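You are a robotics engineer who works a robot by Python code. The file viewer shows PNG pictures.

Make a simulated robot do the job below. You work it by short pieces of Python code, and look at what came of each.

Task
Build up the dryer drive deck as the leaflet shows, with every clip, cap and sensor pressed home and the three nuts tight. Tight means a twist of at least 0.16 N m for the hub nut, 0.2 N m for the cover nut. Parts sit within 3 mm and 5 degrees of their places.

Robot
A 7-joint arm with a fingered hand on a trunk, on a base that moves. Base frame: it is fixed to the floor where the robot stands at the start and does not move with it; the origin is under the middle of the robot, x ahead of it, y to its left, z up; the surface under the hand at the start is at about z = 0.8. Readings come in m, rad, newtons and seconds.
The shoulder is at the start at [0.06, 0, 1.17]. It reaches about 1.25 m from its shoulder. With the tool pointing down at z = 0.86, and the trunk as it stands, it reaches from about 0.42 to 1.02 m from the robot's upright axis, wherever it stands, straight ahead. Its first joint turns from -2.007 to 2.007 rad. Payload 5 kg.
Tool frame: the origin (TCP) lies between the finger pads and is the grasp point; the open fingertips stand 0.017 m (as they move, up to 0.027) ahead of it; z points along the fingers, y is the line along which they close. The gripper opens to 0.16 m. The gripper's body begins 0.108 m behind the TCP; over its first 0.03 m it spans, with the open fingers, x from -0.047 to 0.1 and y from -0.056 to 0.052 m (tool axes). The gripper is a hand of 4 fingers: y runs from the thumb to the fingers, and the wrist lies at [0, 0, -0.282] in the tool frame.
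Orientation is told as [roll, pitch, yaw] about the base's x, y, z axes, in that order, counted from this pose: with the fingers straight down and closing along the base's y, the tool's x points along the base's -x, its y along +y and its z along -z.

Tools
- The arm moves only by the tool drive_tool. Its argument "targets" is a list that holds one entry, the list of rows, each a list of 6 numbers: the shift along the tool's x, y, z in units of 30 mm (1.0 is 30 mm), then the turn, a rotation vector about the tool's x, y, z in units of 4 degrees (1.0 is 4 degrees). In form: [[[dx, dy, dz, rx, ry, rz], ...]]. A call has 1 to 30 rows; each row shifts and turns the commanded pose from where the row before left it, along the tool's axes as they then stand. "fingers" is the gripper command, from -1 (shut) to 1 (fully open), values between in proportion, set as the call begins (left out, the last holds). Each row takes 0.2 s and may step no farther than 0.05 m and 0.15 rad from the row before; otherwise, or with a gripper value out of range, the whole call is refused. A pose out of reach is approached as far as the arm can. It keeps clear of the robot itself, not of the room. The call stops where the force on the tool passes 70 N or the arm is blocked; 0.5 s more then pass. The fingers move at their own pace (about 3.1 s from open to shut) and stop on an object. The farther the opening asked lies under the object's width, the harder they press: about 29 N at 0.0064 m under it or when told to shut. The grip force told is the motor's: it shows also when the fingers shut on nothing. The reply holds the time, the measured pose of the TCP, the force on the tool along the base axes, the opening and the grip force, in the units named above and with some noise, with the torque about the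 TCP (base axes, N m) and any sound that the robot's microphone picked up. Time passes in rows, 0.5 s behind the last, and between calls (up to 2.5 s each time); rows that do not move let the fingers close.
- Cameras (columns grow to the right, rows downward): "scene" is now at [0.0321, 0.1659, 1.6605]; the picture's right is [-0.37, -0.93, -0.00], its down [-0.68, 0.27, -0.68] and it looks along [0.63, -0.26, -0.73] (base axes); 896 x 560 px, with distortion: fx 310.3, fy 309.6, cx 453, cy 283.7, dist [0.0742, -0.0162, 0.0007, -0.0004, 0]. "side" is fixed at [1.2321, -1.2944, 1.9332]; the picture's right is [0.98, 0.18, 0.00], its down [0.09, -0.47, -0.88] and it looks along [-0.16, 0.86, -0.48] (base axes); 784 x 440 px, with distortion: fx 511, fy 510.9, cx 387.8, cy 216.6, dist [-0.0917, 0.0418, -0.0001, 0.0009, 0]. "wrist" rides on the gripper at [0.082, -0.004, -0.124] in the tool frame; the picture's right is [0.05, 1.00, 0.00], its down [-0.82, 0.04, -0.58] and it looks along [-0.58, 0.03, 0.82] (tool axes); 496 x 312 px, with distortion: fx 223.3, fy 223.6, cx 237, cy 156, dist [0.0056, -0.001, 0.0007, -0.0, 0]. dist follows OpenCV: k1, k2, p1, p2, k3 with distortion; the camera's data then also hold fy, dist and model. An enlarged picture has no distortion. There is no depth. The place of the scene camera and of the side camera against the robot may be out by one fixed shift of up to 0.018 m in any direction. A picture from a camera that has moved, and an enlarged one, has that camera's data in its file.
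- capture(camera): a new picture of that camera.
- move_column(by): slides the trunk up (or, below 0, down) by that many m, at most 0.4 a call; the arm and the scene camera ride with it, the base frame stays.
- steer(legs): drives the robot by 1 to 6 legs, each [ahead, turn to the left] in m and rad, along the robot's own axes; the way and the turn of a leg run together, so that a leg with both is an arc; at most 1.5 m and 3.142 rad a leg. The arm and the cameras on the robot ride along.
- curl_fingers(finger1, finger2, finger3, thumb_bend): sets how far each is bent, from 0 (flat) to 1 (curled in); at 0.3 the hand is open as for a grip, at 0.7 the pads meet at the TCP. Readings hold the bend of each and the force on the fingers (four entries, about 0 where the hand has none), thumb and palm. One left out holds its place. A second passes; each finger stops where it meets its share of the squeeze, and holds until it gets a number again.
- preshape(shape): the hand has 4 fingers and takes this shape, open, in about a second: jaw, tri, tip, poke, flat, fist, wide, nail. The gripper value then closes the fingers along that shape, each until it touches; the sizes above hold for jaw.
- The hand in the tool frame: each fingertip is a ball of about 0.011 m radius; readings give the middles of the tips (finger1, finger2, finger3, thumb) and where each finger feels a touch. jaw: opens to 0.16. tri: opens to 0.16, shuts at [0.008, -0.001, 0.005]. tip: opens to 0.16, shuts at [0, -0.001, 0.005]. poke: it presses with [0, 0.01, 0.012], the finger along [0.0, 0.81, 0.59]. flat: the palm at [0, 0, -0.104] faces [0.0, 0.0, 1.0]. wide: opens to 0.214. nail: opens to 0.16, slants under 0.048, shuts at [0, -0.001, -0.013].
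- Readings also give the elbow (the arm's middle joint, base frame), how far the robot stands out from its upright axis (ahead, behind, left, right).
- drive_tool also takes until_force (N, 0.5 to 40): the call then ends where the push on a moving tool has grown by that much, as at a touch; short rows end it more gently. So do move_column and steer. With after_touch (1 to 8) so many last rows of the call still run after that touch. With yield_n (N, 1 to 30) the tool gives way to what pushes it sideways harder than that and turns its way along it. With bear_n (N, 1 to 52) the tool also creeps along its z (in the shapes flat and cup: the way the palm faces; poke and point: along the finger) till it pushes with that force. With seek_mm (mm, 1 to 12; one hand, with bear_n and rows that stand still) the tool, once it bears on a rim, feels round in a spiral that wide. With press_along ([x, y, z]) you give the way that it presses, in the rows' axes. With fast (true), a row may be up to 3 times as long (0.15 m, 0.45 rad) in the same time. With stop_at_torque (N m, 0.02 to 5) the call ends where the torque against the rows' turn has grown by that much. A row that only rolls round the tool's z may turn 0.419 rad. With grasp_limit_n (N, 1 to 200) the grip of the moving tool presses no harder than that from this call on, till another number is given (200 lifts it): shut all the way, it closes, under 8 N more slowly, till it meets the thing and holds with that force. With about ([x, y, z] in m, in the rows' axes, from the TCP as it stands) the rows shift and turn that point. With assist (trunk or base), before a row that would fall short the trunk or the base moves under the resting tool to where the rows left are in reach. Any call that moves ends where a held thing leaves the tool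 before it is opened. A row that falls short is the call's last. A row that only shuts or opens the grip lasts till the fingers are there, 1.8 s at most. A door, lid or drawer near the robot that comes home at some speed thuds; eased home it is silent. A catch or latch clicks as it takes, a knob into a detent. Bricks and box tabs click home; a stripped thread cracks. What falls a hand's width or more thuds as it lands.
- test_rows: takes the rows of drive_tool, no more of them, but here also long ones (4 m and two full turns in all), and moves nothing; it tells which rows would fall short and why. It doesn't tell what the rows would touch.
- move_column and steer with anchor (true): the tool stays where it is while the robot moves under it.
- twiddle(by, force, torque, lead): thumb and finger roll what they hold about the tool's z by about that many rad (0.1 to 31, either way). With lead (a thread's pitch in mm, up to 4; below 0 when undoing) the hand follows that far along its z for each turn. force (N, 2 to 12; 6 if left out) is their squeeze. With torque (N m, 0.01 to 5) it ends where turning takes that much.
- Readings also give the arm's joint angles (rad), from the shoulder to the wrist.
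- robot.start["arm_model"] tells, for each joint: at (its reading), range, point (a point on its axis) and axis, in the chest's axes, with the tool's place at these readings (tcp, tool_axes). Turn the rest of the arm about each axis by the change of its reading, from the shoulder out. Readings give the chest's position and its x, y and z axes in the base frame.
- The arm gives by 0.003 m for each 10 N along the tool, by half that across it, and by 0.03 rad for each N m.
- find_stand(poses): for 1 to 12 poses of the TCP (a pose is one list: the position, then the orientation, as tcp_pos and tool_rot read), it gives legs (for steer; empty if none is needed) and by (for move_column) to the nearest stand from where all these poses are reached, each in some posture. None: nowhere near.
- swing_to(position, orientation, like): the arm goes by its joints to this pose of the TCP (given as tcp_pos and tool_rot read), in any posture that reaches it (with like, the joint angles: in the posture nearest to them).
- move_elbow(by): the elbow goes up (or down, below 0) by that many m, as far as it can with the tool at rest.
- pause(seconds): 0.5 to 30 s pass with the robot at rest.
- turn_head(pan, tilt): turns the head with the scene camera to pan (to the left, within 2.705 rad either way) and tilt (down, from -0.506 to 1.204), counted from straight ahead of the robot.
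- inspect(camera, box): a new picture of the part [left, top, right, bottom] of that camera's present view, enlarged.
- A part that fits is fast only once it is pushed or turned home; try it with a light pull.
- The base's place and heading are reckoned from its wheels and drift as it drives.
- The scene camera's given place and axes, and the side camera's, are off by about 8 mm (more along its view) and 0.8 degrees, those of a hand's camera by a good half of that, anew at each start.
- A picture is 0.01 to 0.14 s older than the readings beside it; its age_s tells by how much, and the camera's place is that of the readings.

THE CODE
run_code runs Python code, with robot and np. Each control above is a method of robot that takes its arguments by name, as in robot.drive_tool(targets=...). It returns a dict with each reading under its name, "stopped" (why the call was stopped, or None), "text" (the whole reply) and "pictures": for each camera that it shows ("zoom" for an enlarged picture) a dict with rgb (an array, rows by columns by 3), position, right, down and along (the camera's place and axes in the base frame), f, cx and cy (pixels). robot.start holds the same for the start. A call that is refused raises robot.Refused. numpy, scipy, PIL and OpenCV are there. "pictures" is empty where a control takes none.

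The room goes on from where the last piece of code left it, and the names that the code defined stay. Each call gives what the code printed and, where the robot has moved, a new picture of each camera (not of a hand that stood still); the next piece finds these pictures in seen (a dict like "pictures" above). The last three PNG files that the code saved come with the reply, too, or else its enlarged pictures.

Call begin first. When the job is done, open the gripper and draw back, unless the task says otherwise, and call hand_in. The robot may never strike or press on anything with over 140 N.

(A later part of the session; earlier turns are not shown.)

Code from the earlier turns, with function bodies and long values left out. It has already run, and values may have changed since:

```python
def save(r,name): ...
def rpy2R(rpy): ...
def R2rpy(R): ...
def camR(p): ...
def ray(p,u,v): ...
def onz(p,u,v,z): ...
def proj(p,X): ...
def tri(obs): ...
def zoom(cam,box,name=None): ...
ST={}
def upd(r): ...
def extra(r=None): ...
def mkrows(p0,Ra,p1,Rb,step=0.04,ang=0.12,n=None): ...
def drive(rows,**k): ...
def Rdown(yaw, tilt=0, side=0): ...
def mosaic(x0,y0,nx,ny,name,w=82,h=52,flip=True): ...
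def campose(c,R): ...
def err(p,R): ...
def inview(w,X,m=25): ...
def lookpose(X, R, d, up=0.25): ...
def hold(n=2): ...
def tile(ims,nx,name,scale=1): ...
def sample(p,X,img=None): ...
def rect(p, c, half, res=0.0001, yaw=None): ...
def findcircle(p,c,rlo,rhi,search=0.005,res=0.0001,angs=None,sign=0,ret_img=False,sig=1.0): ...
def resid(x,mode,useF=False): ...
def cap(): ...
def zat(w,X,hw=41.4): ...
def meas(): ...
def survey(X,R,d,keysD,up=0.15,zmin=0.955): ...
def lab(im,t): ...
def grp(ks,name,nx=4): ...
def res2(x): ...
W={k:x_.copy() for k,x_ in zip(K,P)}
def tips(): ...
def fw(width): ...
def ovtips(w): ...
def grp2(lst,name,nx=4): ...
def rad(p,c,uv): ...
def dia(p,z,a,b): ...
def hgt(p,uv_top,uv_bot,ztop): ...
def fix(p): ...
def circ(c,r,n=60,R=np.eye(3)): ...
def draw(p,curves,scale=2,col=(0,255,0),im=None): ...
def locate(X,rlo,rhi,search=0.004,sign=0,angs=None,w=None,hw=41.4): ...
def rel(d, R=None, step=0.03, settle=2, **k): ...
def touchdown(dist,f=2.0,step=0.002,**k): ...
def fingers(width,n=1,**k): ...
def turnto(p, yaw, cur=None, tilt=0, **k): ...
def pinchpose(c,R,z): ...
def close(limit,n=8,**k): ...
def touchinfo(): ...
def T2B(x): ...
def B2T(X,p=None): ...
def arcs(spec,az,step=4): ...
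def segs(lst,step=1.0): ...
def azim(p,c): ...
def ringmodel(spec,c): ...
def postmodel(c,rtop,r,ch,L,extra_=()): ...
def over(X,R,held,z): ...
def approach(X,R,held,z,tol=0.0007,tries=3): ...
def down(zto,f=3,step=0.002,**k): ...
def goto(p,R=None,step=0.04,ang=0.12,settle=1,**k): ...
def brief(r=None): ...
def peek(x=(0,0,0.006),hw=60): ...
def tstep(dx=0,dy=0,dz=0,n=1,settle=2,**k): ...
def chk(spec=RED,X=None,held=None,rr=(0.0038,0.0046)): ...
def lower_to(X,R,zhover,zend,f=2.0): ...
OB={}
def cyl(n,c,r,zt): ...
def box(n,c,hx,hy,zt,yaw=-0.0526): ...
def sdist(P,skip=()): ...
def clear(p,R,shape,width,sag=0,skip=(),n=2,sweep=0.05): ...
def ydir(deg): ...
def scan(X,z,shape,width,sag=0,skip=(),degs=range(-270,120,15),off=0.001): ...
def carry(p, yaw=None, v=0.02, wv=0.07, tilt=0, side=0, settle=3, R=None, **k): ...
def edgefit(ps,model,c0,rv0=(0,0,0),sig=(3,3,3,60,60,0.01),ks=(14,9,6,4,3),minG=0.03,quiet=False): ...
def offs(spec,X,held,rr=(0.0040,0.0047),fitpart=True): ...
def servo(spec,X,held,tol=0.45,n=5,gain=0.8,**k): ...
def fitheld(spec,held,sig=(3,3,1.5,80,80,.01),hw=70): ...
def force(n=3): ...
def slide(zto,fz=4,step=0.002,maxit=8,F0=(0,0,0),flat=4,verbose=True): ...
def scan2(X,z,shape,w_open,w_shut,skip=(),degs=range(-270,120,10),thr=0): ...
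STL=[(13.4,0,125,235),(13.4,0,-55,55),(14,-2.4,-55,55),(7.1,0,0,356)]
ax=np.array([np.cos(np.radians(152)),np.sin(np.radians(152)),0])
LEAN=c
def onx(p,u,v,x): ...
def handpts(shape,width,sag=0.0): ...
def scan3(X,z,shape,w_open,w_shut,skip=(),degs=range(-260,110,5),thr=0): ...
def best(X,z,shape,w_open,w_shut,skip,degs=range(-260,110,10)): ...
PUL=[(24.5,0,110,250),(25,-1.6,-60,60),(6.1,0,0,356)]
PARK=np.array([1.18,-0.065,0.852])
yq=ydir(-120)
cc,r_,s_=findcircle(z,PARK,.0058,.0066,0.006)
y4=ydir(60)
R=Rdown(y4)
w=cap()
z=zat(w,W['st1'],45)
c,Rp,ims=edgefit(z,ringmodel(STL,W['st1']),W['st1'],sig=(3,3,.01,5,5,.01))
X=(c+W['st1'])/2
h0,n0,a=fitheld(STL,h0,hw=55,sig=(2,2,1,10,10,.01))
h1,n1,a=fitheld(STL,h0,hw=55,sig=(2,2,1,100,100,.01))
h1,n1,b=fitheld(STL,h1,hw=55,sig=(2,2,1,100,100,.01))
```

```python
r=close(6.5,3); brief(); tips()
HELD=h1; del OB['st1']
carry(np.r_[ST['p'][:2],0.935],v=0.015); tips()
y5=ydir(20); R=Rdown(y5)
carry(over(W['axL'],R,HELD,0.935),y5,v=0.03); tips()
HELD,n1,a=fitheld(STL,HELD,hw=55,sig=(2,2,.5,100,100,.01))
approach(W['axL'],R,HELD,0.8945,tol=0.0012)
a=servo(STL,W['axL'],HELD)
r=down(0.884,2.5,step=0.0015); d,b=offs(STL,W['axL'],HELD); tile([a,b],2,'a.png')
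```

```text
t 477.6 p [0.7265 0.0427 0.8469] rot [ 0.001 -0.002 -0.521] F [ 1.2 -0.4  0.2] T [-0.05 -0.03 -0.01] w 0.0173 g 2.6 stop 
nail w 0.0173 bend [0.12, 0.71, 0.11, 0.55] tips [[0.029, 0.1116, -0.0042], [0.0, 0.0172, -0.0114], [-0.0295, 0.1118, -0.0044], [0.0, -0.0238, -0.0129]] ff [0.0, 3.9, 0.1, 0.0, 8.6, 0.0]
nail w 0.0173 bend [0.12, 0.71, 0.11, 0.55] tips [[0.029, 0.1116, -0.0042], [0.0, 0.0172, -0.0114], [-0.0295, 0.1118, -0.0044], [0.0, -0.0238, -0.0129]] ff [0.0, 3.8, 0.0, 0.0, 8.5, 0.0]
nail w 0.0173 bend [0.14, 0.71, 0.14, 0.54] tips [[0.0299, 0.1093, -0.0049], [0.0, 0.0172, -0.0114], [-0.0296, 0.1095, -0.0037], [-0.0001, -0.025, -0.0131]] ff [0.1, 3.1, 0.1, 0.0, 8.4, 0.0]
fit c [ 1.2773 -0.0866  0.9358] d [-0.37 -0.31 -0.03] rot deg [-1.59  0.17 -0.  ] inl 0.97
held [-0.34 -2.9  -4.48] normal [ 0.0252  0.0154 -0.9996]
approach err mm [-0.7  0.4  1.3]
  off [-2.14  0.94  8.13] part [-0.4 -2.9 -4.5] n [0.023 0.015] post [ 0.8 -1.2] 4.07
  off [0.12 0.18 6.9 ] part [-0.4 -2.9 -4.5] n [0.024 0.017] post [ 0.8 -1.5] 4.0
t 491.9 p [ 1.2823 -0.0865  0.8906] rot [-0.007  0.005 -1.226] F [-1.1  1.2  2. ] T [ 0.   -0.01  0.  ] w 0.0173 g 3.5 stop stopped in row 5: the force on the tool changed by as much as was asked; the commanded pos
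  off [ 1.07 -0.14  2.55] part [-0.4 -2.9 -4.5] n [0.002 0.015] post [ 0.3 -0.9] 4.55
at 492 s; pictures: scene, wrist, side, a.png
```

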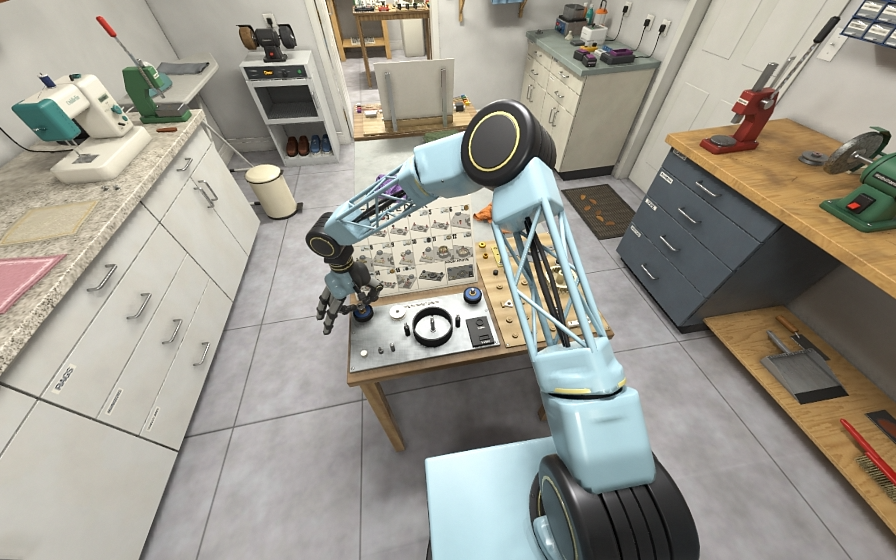

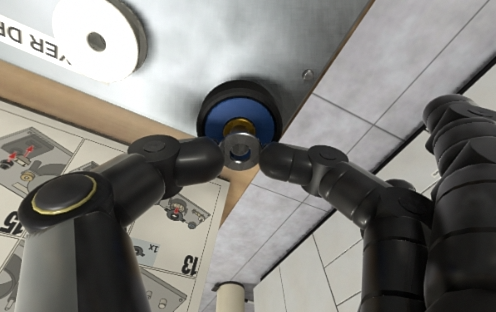

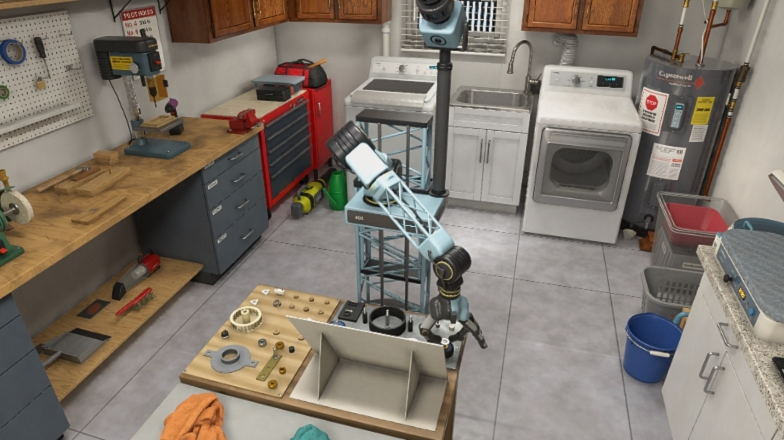

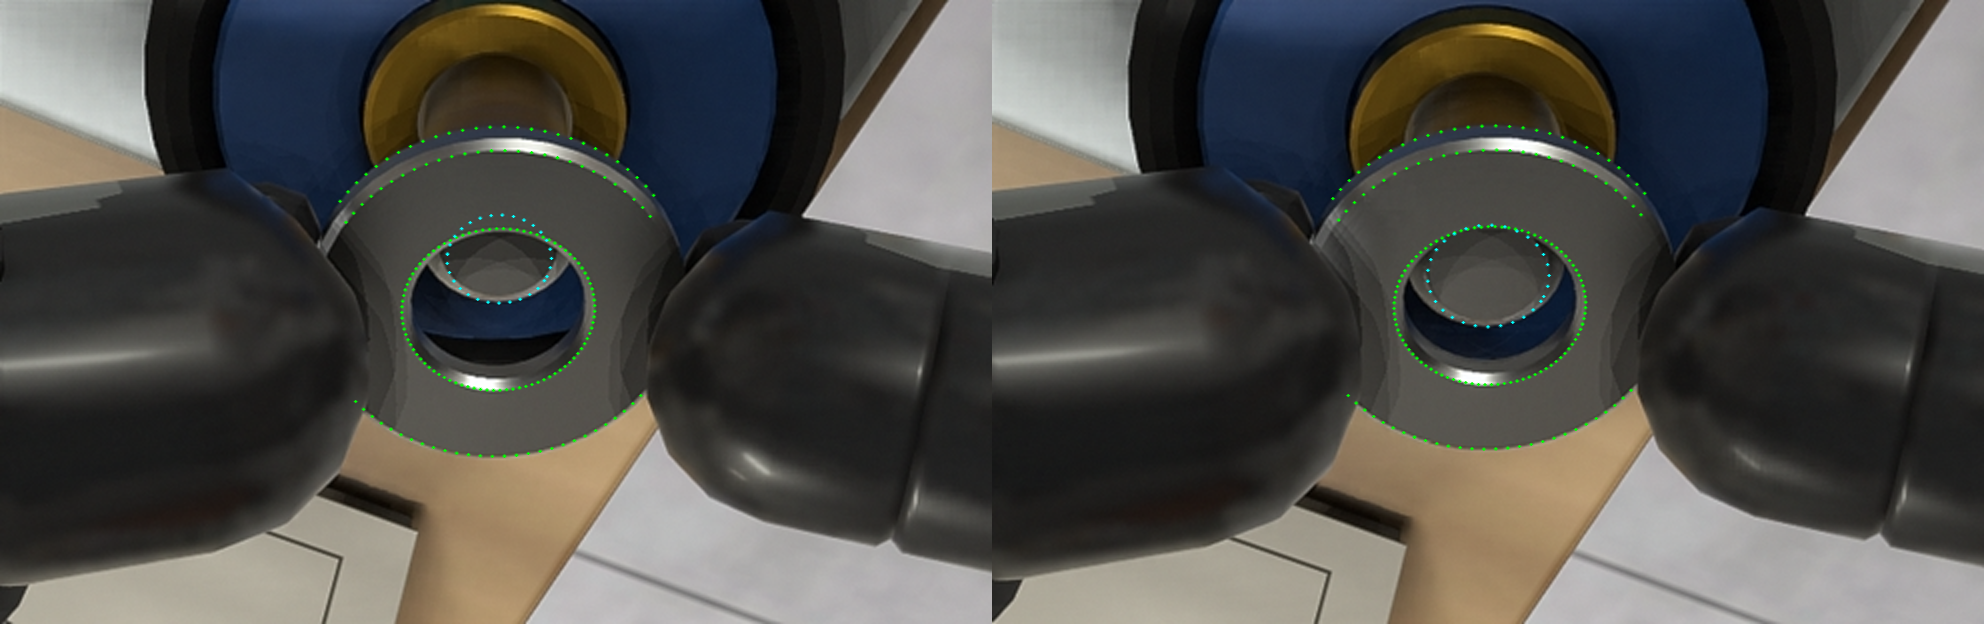

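```python
def offs2(spec,pspec,X,held,hw=60,pm=None,psig=1.5):
    z=peek(held,hw); c0=z['tcp']+z['Rt']@held
    c,Rp,ims=edgefit(z,pm(z,c0) if pm else ringmodel(spec,c0),c0,sig=(2,2,.3,100,100,.01),quiet=True); nrm=z['Rt'].T@Rp[:,2]
    ca,_,ims2=edgefit(z,ringmodel(pspec,X),X,sig=(psig,psig,.01,.01,.01,.01),ks=(8,6,4,3),quiet=True)
    im=draw(z,[np.repeat(ca+arcs(pspec,azim(z,X))[0],2,0)],im=ims[0],col=(0,255,255))
    d=(B2T(ca,z)-B2T(c,z))*1e3; print('  off',np.round(d,2),'part',np.round(B2T(c,z)*1e3,1),'n',np.round(nrm[:2],3),'post',np.round((ca-X)[:2]*1e3,1)); return d,im
def servo2(spec,pspec,X,held,tol=0.45,n=5,gain=0.8,bias=(0,0),**k):
    for i in range(n):
        d,im=offs2(spec,pspec,X,held,**k); d=d[:2]+bias
        if np.hypot(d[0],d[1])<tol: break
        tstep(gain*d[0],gain*d[1],0,settle=3)
    return im
AXP=[(4.5,0,130,230),(6,-1.5,130,230),(11,-17.9,-75,75),(24,-20.7,-100,-45),(24,-20.7,45,100)]
tstep(0,0,-1.0)
a=servo2(STL,AXP,W['axL'],HELD,bias=(0.2,0))
r=down(0.884,2.5,step=0.0015); d,b=offs2(STL,AXP,W['axL'],HELD); tile([a,b],2,'a.png')
```

```text
off [ 1.46 -0.4   2.67] part [-0.4 -3.  -4.5] n [0.003 0.016] post [-0.1 -0.6]
  off [-0.08 -0.33  3.7 ] part [-0.4 -3.  -4.5] n [0.016 0.018] post [-0.3 -0.4]
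t 494.9 p [ 1.2826 -0.0848  0.8835] rot [-0.007  0.005 -1.226] F [-1.3 -0.6 -0.8] T [0.03 0.01 0.03] w 0.0175 g 2.9 stop 
  off [-0.02 -0.57 -4.23] part [-0.9 -3.2 -4.5] n [0.109 0.053] post [ 0.3 -0.8]
at 495 s; pictures: scene, wrist, side, a.png
```

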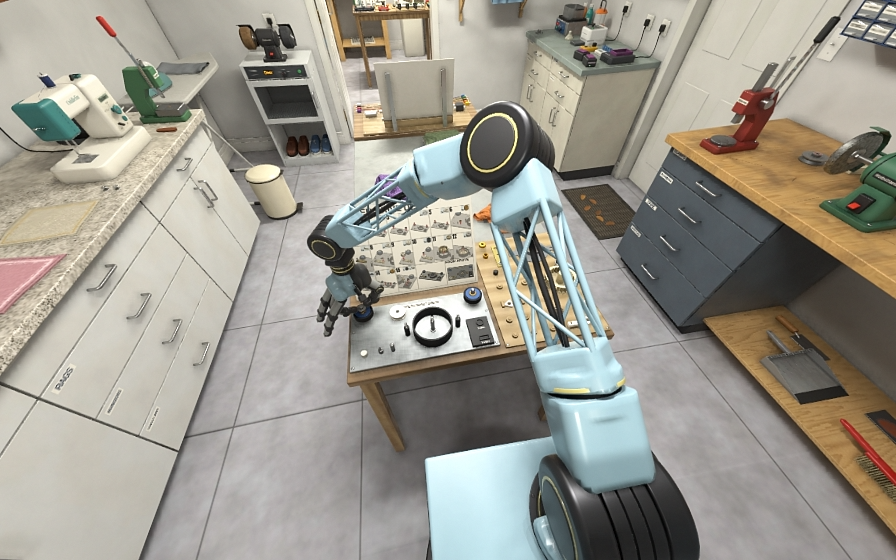

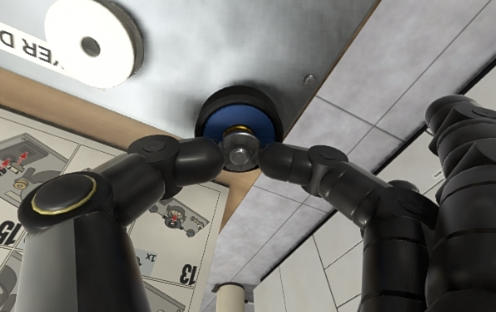

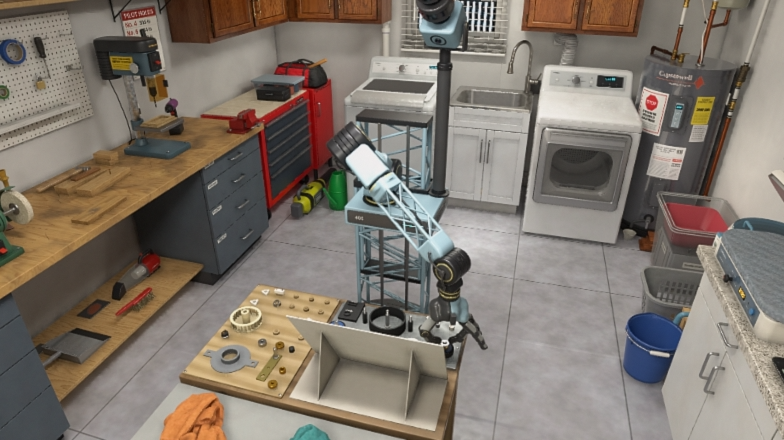

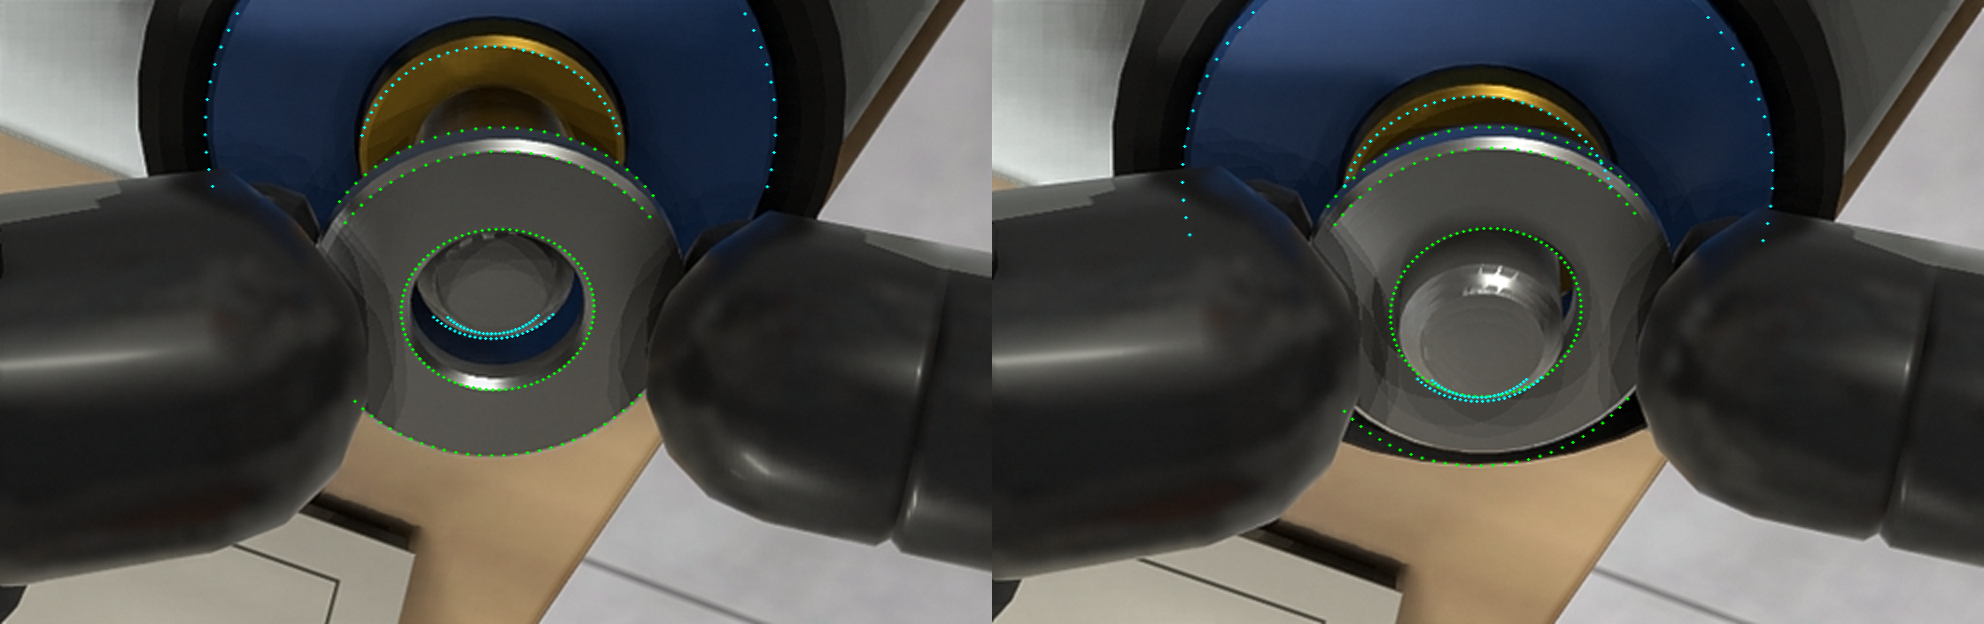

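```python
tstep(0,-0.4,0)
r=down(0.870,2.5,step=0.0015); tips(); touchinfo()
fingers(0.040,5); rel([0,0,0.06],step=0.01,until_force=4); brief()
w=cap(); z=zat(w,W['axL']-[0,0,0.012],45); c0=np.r_[W['axL'][:2],0.878]
c,Rp,ims=edgefit(z,ringmodel([(13.4,0,-110,110),(14,-2.4,-55,55),(7.1,0,-80,80)],c0),c0,sig=(1,1,2,50,50,.01)); tile(ims,1,'a.png')
cyl('stL',W['axL'],.014,.878)
for d in (-208,-198,-28,-18):
    R=Rdown(ydir(d)); print(d,[clear(pinchpose(X,R,0.847),R,sh,wd_,sg,('st2','ped2'),2) for X in (LEAN,[0.67,0.0,0]) for sh,wd_,sg in (('jaw',0.038,0),('jaw',0.002,0))])
```

```text
t 498.0 p [ 1.2823 -0.0849  0.8724] rot [-0.007  0.005 -1.226] F [-0.7  1.   0. ] T [ 0.05  0.02 -0.01] w 0.0177 g 2.8 stop stopped in row 10: the force on the tool changed by as much as was asked; the commanded po
nail w 0.0177 bend [0.16, 0.72, 0.16, 0.54] tips [[0.03, 0.1077, -0.0038], [0.0002, 0.0178, -0.0125], [-0.0298, 0.1086, -0.0018], [-0.0001, -0.025, -0.0131]] ff [0.0, 3.8, 0.1, 0.0, 10.0, 0.0]
['touch: [-, [-0.0018, 0.0113, -0.0026], -, [-0.0001, -0.0171, -0.0029]]']
t 503.4 p [ 1.2797 -0.0837  0.9321] rot [-0.007  0.005 -1.226] F [-0.3 -0.5  0. ] T [ 0.03  0.01 -0.02] w 0.0385 g 0.0 stop 
fit c [ 1.2784 -0.0862  0.8792] d [-0.53 -0.26  1.16] rot deg [-2.59 -1.08 -0.  ] inl 0.5
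-208 [[(1.5, 'fuseP', 0), (11.7, 'clipB', 2)], [(8.1, 'fuseP', 0), (21.3, 'ped1', 3)], [(2.2, 'wheel', 2), (24.7, 'clipB', 1)], [(0.2, 'wheel', 2), (35.4, 'ped1', 0)]]
-198 [[(6.1, 'fuseP', 0), (8.2, 'ped1', 3)], [(10.3, 'fuseP', 0), (18.7, 'ped1', 3)], [(-3.9, 'wheel', 2), (24.1, 'clipB', 1)], [(-4.5, 'wheel', 2), (34.2, 'wheelHub', 2)]]
-28 [[(-3.3, 'ped1', 2), (25.8, 'fuseP', 3)], [(10.8, 'ped1', 2), (26.8, 'pedc0', 2)], [(13.3, 'ped1', 2), (15.8, 'wheel', 0)], [(6.7, 'wheel', 0), (16.8, 'ped1', 2)]]
-18 [[(1.8, 'ped1', 2), (22.3, 'pedc0', 2)], [(15.3, 'ped1', 2), (24.9, 'pedc0', 2)], [(8.7, 'ped1', 2), (22.2, 'clipB', 3)], [(11.2, 'wheel', 0), (16.5, 'ped1', 2)]]
at 503 s; pictures: scene, wrist, side, a.png
```

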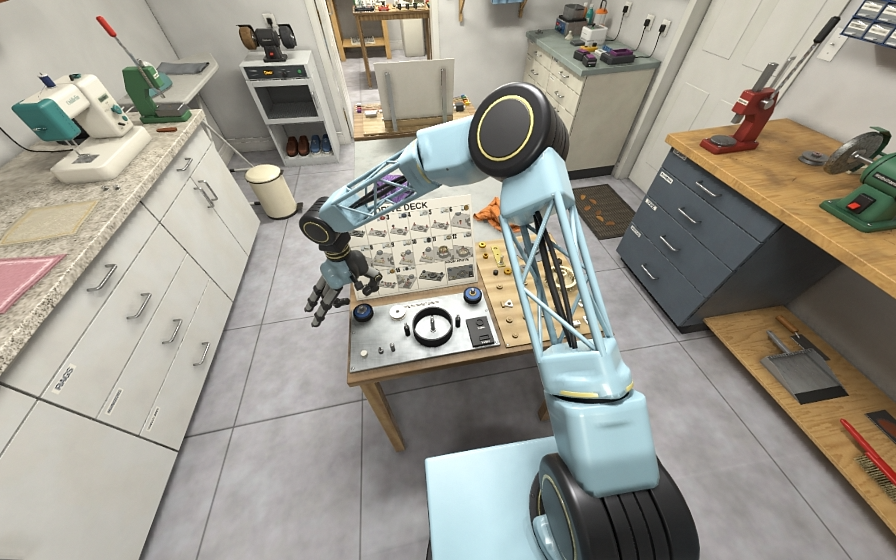

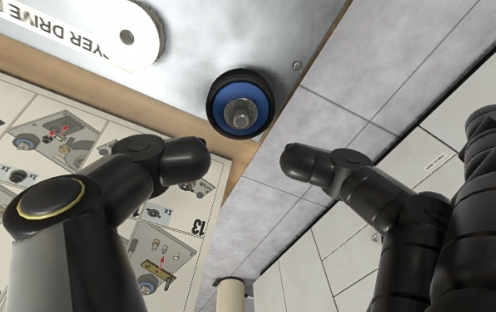

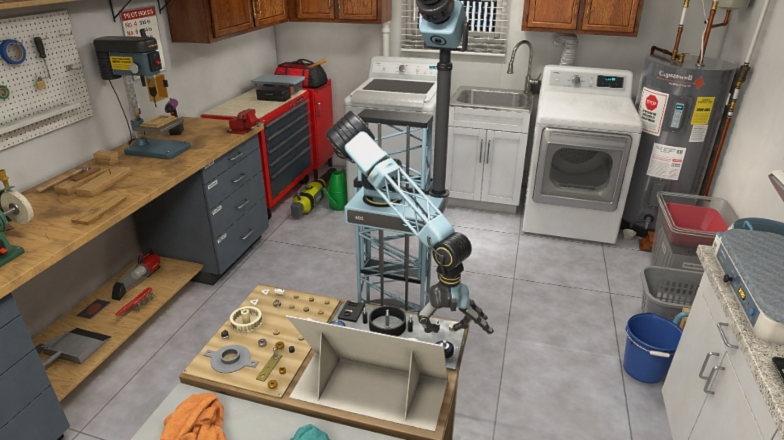

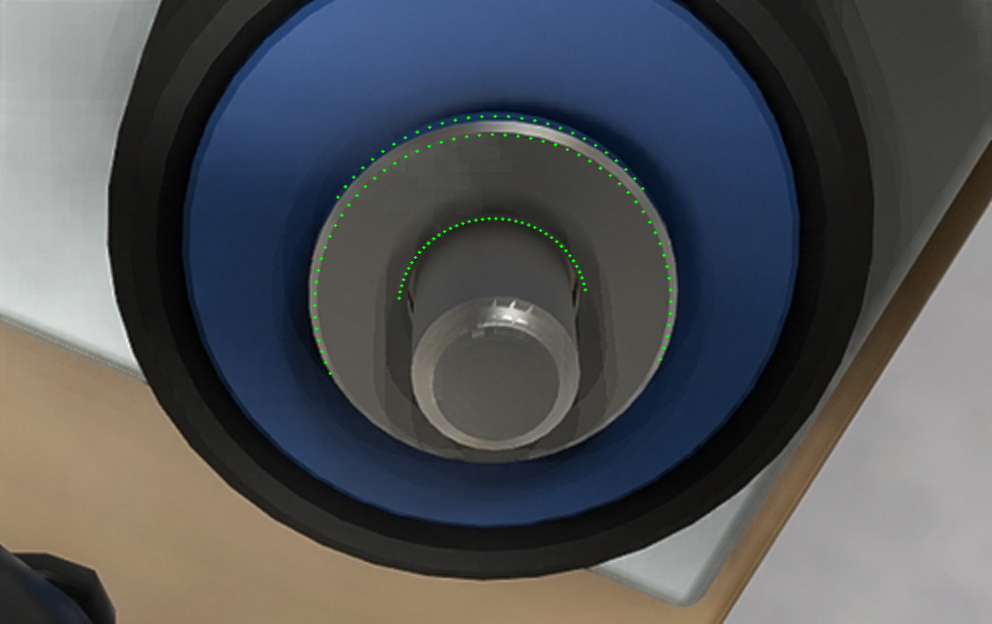

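```python
_=scan3(LEAN,0.8375,'nail',0.038,0.018,skip=('st2','ped2'),degs=range(-45,-10,5),thr=-5)
for X in ([0.69,-0.01],[0.68,-0.005],[0.68,-0.015],[0.67,-0.008],[0.70,-0.02]):
    print(X); _=scan3([*X,0],0.828,'nail',0.038,0.018,skip=('st2',),degs=range(-60,20,5),thr=3)
y6=ydir(-30); R=Rdown(y6)
turnto(pinchpose(LEAN,R,0.94),y6); goto(pinchpose(LEAN,R,0.875),R,settle=3)
w=cap(); z=zat(w,LEAN,45)
c,RL,ims=edgefit(z,arcs([(13.4,0,0,356),(7.1,0,0,356)],0),LEAN,rv0=ax*np.radians(-39),sig=(3,3,1,100,100,100)); print(RL[:,2],np.degrees(np.arctan2(RL[1,2],RL[0,2]))); tile(ims,1,'a.png')
```

```text
[(-45, 4.7, 'blkB', 3, 'sag:blkB'), (-40, 7.1, 'blkB', 3, 'sag:blkB'), (-35, 10.0, 'blkB', 3), (-30, 10.3, 'blkB', 2), (-25, 5.0, 'blkB', 2, 'sag:ped3'), (-20, 4.0, 'blkB', 2, 'sag:ped3'), (-15, 2.0, 'ped3', 3, 'sag:ped3')]
[0.69, -0.01]
[(-45, 5.7, 'pedR2', 2, 'sag:pedR2'), (-40, 9.7, 'pedR2', 2, 'sag:pedR2'), (-35, 3.9, 'clipA', 3)]
[0.68, -0.005]
[(-35, 6.8, 'clipA', 3, 'sag:blkB')]
[0.68, -0.015]
[(-55, 7.3, 'nutH', 2), (-50, 5.1, 'pedR2', 2, 'sag:pedR2'), (-45, 3.5, 'pedR2', 2, 'sag:pedR2'), (-40, 4.6, 'pedR2', 2, 'sag:pedR2'), (-35, 8.1, 'pedR2', 2, 'sag:pedR2'), (-30, 4.7, 'clipA', 3, 'sag:blkB')]
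[0.67, -0.008]
[(-60, 4.9, 'pedR2', 3), (-55, 7.9, 'pedR2', 2), (-30, 5.4, 'clipA', 3, 'sag:blkB'), (-10, 4.0, 'clipA', 3), (-5, 5.9, 'wheel', 1, 'sag:blkB')]
[0.7, -0.02]
[(-40, 4.9, 'pedR1', 3), (-35, 6.1, 'clipA', 3)]
fit c [0.6716 0.0368 0.8396] d [ 1.53  0.58 -0.34] rot deg [ 33.19 -20.25   2.02] inl 0.98
[-0.317  -0.5417  0.7785] -120.3398190735863
at 508 s; pictures: scene, wrist, side, a.png
```

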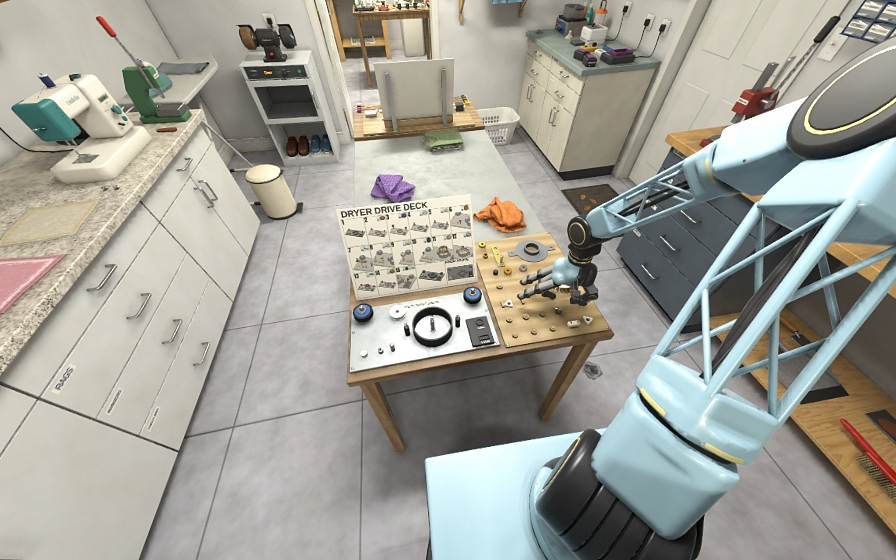

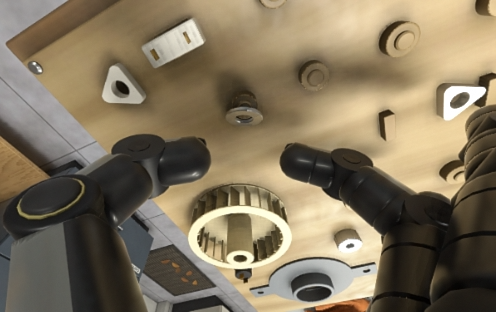

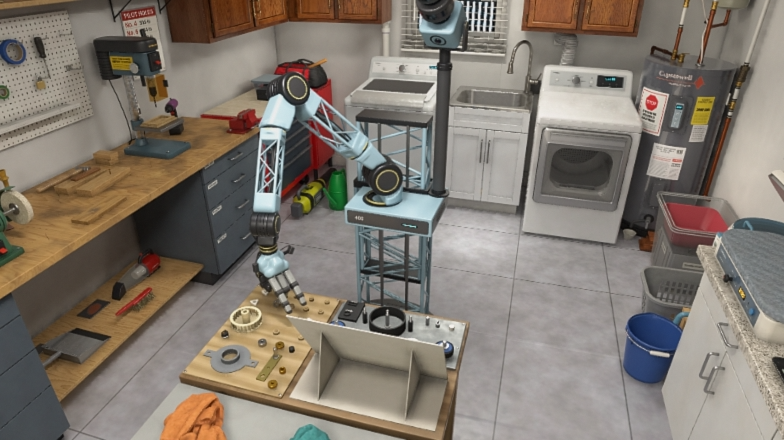

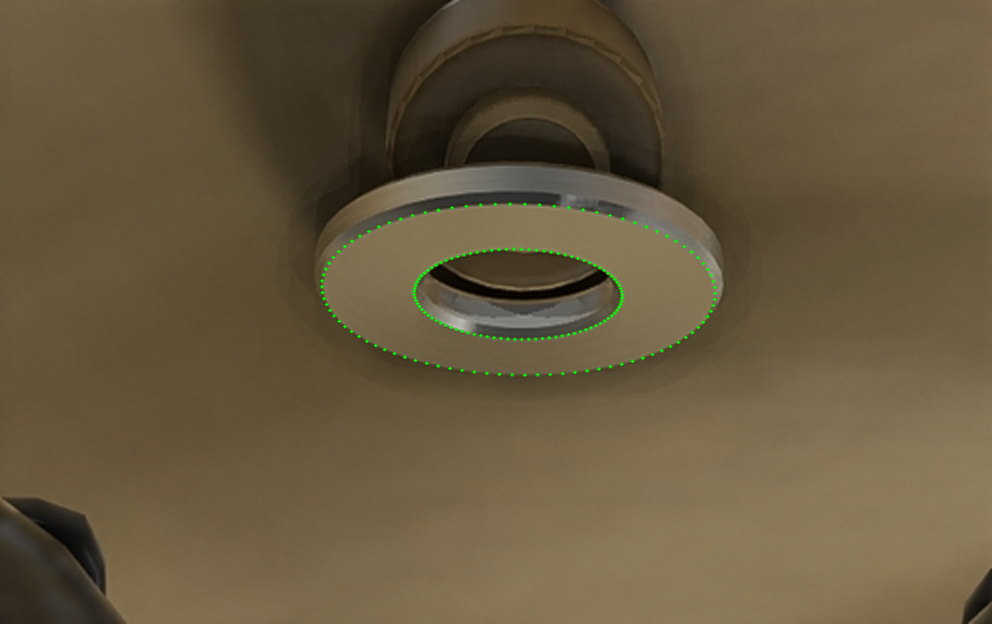

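```python
X=np.array([0.6718,0.0374,0.8385])
lower_to(X,R,0.846,0.8365); hold(2); brief(); a=peek((0,0,-0.003),55)
r=close(5,10); brief(); tips(); touchinfo(); b=peek((0,0,-0.003),55)
carry(ST['p']+R@np.array([-0.006,0,-0.008]),v=0.002); tips(); touchinfo(); c_=peek((0,0,-0.003),55)
tile([a,b,c_],2,'a.png',2)
```

```text
t 513.1 p [0.674  0.0378 0.8346] rot [ 0.004  0.    -2.095] F [-0.3 -0.6 -0.5] T [0.01 0.01 0.  ] w 0.0385 g 0.0 stop 
[]
err [1.3 0.9]
t 513.6 p [0.674  0.0375 0.8346] rot [ 0.004  0.    -2.095] F [ 0.4 -0.2  1.1] T [ 0.    0.02 -0.01] w 0.0385 g 0.0 stop 
t 516.8 p [0.6735 0.0383 0.8365] rot [ 0.014  0.001 -2.096] F [2.6 0.  3.1] T [-0.16 -0.29 -0.01] w 0.0179 g 5.1 stop 
nail w 0.0179 bend [0.2, 0.71, 0.2, 0.54] tips [[0.0295, 0.104, -0.0002], [0.0003, 0.0178, -0.0123], [-0.0295, 0.1044, 0.0001], [-0.0003, -0.0249, -0.0143]] ff [1.4, 4.5, 1.6, 0.0, 4.6, 0.0]
['touch: [[0.0297, 0.1044, 0.0089], [-0.0009, 0.0111, -0.005], [-0.0293, 0.104, 0.0092], [0.0009, -0.0164, -0.0025]]']
nail w 0.0179 bend [0.22, 0.71, 0.22, 0.54] tips [[0.0302, 0.1012, 0.0014], [0.0003, 0.0178, -0.0123], [-0.0305, 0.1011, 0.0019], [-0.0003, -0.0249, -0.0143]] ff [0.1, 4.4, 0.0, 0.0, 4.6, 0.0]
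['touch: [-, [-0.0006, 0.0106, -0.005], -, [0.0007, -0.016, -0.0024]]']
at 519 s; pictures: scene, wrist, side, a.png
```

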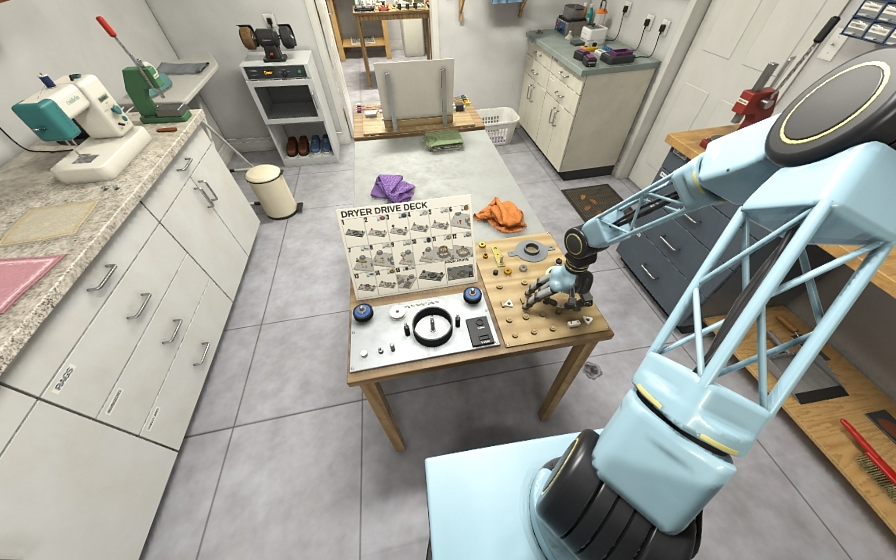

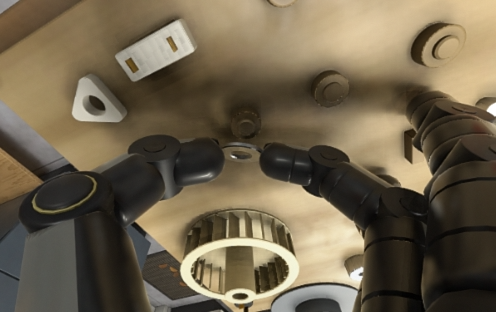

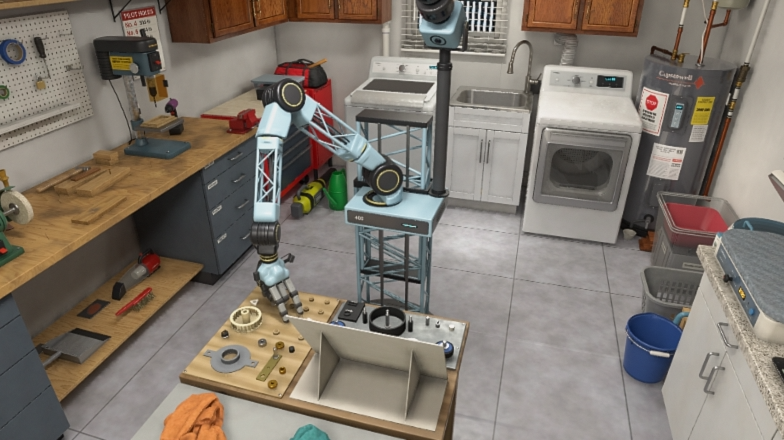

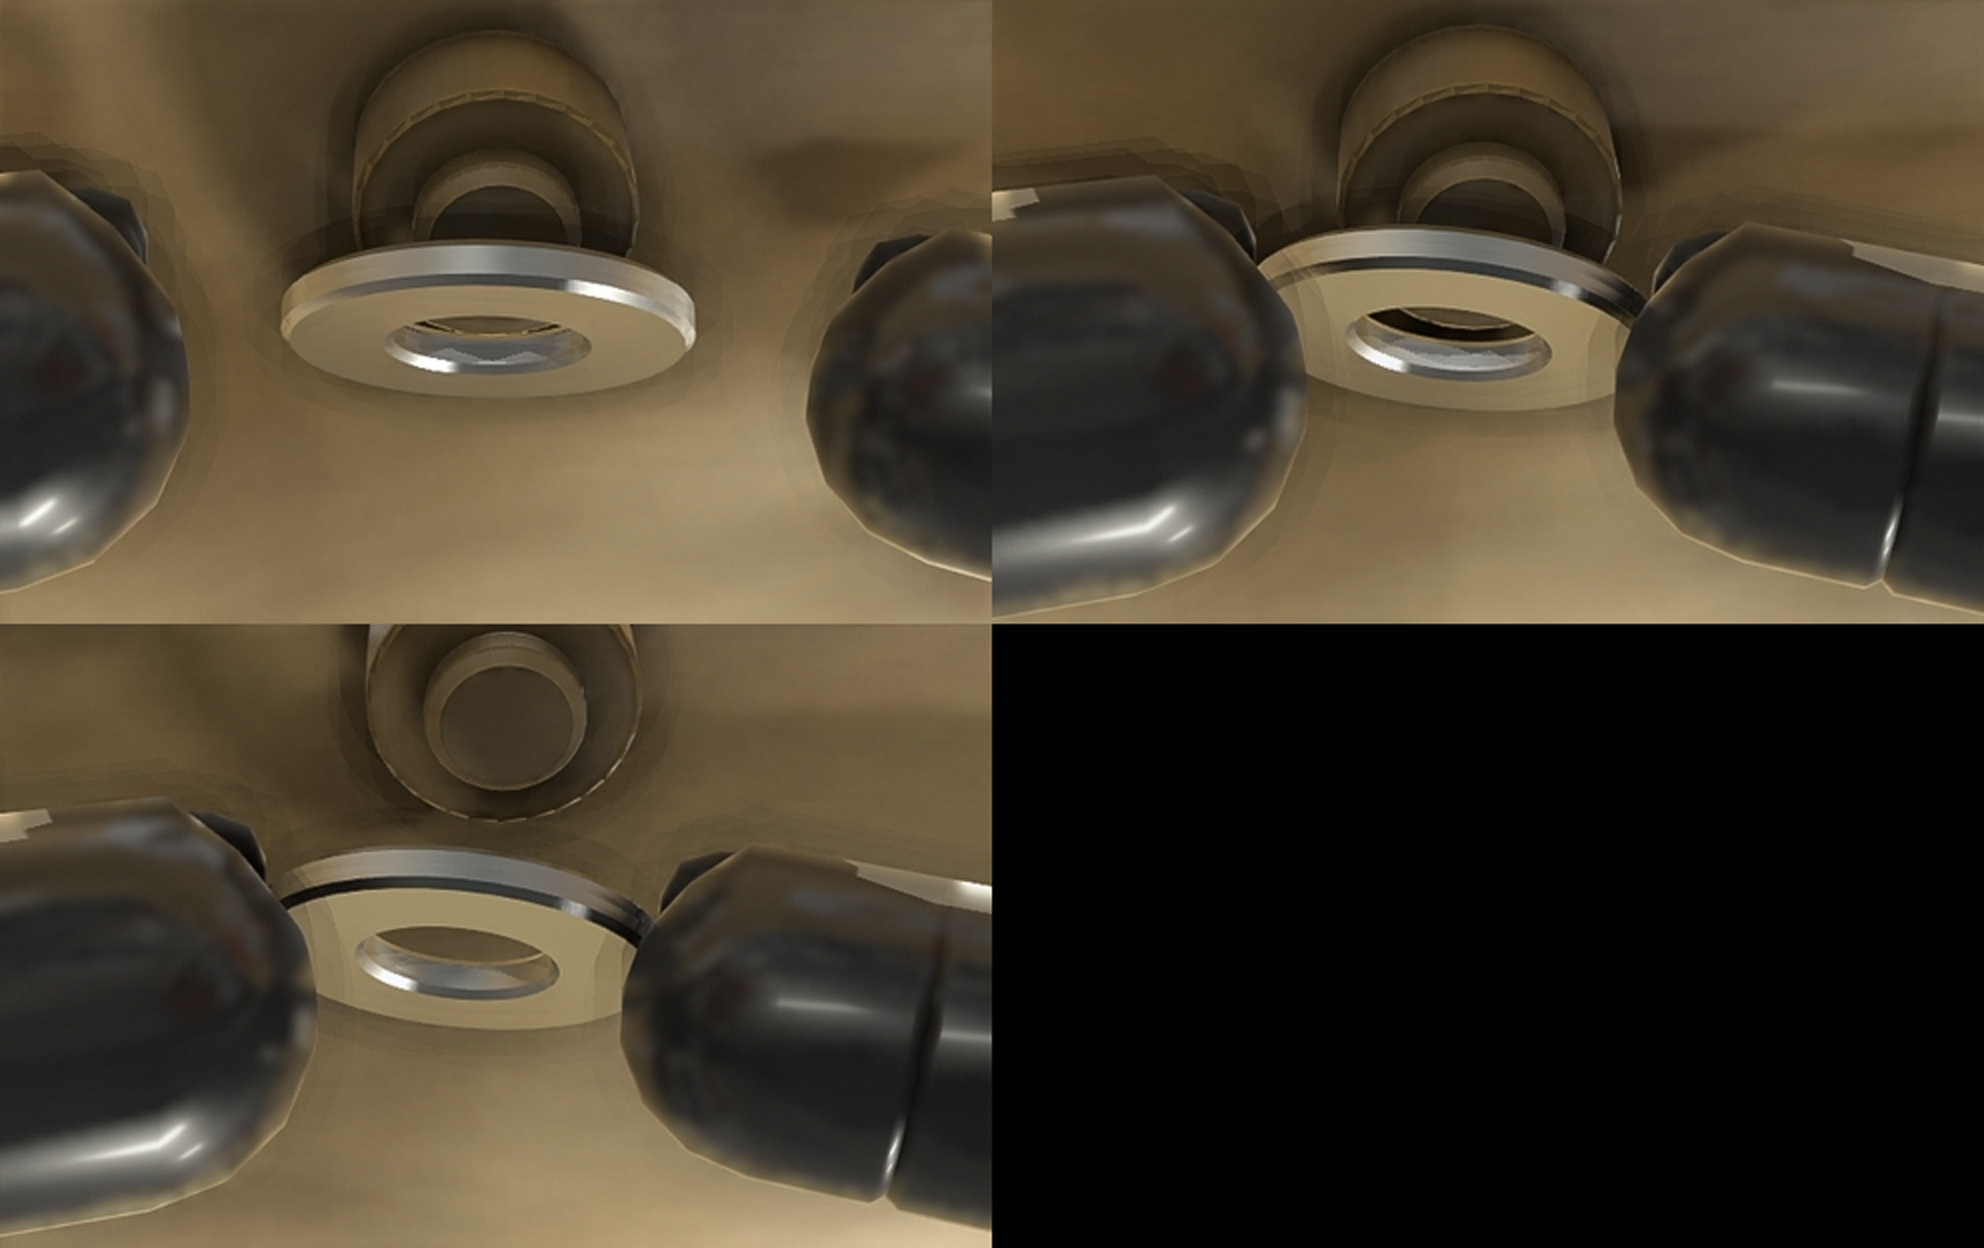

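```python
del OB['st2']
carry(np.r_[ST['p'][:2],0.859],v=0.006)
y6=ydir(-40); R=Rdown(y6); X=np.array([0.689,-0.011,0.832])
carry(pinchpose(X,R,0.859),y6,v=0.012); carry(pinchpose(X,R,0.8375),v=0.005); brief(); tips(); touchinfo()
fingers(0.039,6); brief(); a=peek((0,0,0.0),70)
rel([0,0,0.02],step=0.006); w=cap(); z=zat(w,X,50); cc,r_,s_=findcircle(z,X,.0068,.0074,0.008); print(cc,r_)
c,Rp,ims=edgefit(z,ringmodel(STL,cc),cc,sig=(3,3,.01,5,5,.01)); tile([draw(a,[]),ims[0]],2,'a.png')
```

```text
t 524.8 p [ 0.6901 -0.0106  0.8385] rot [ 0.007  0.001 -2.264] F [1.6 1.2 0.6] T [-0.08 -0.09  0.17] w 0.0179 g 5.4 stop 
nail w 0.0179 bend [0.22, 0.71, 0.2, 0.54] tips [[0.0302, 0.1012, 0.0014], [0.0003, 0.0178, -0.0123], [-0.03, 0.1035, 0.0013], [-0.0003, -0.0249, -0.0143]] ff [0.4, 4.2, 1.7, 0.0, 4.6, 0.1]
['touch: [[0.0297, 0.1012, 0.0112], [-0.0017, 0.0113, -0.005], [-0.0355, 0.097, 0.0035], [0.0007, -0.016, -0.0017]]']
t 527.4 p [ 0.6897 -0.0106  0.8382] rot [ 0.003  0.003 -2.269] F [-0.2  0.   0.5] T [ 0.03 -0.01  0.01] w 0.038 g 0.0 stop 
[ 0.6886 -0.0078  0.832 ] 0.0068
fit c [ 0.6886 -0.0085  0.832 ] d [-0.07 -0.72 -0.  ] rot deg [ 0.01 -0.04  0.  ] inl 0.83
at 529 s; pictures: scene, wrist, side, a.png
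```

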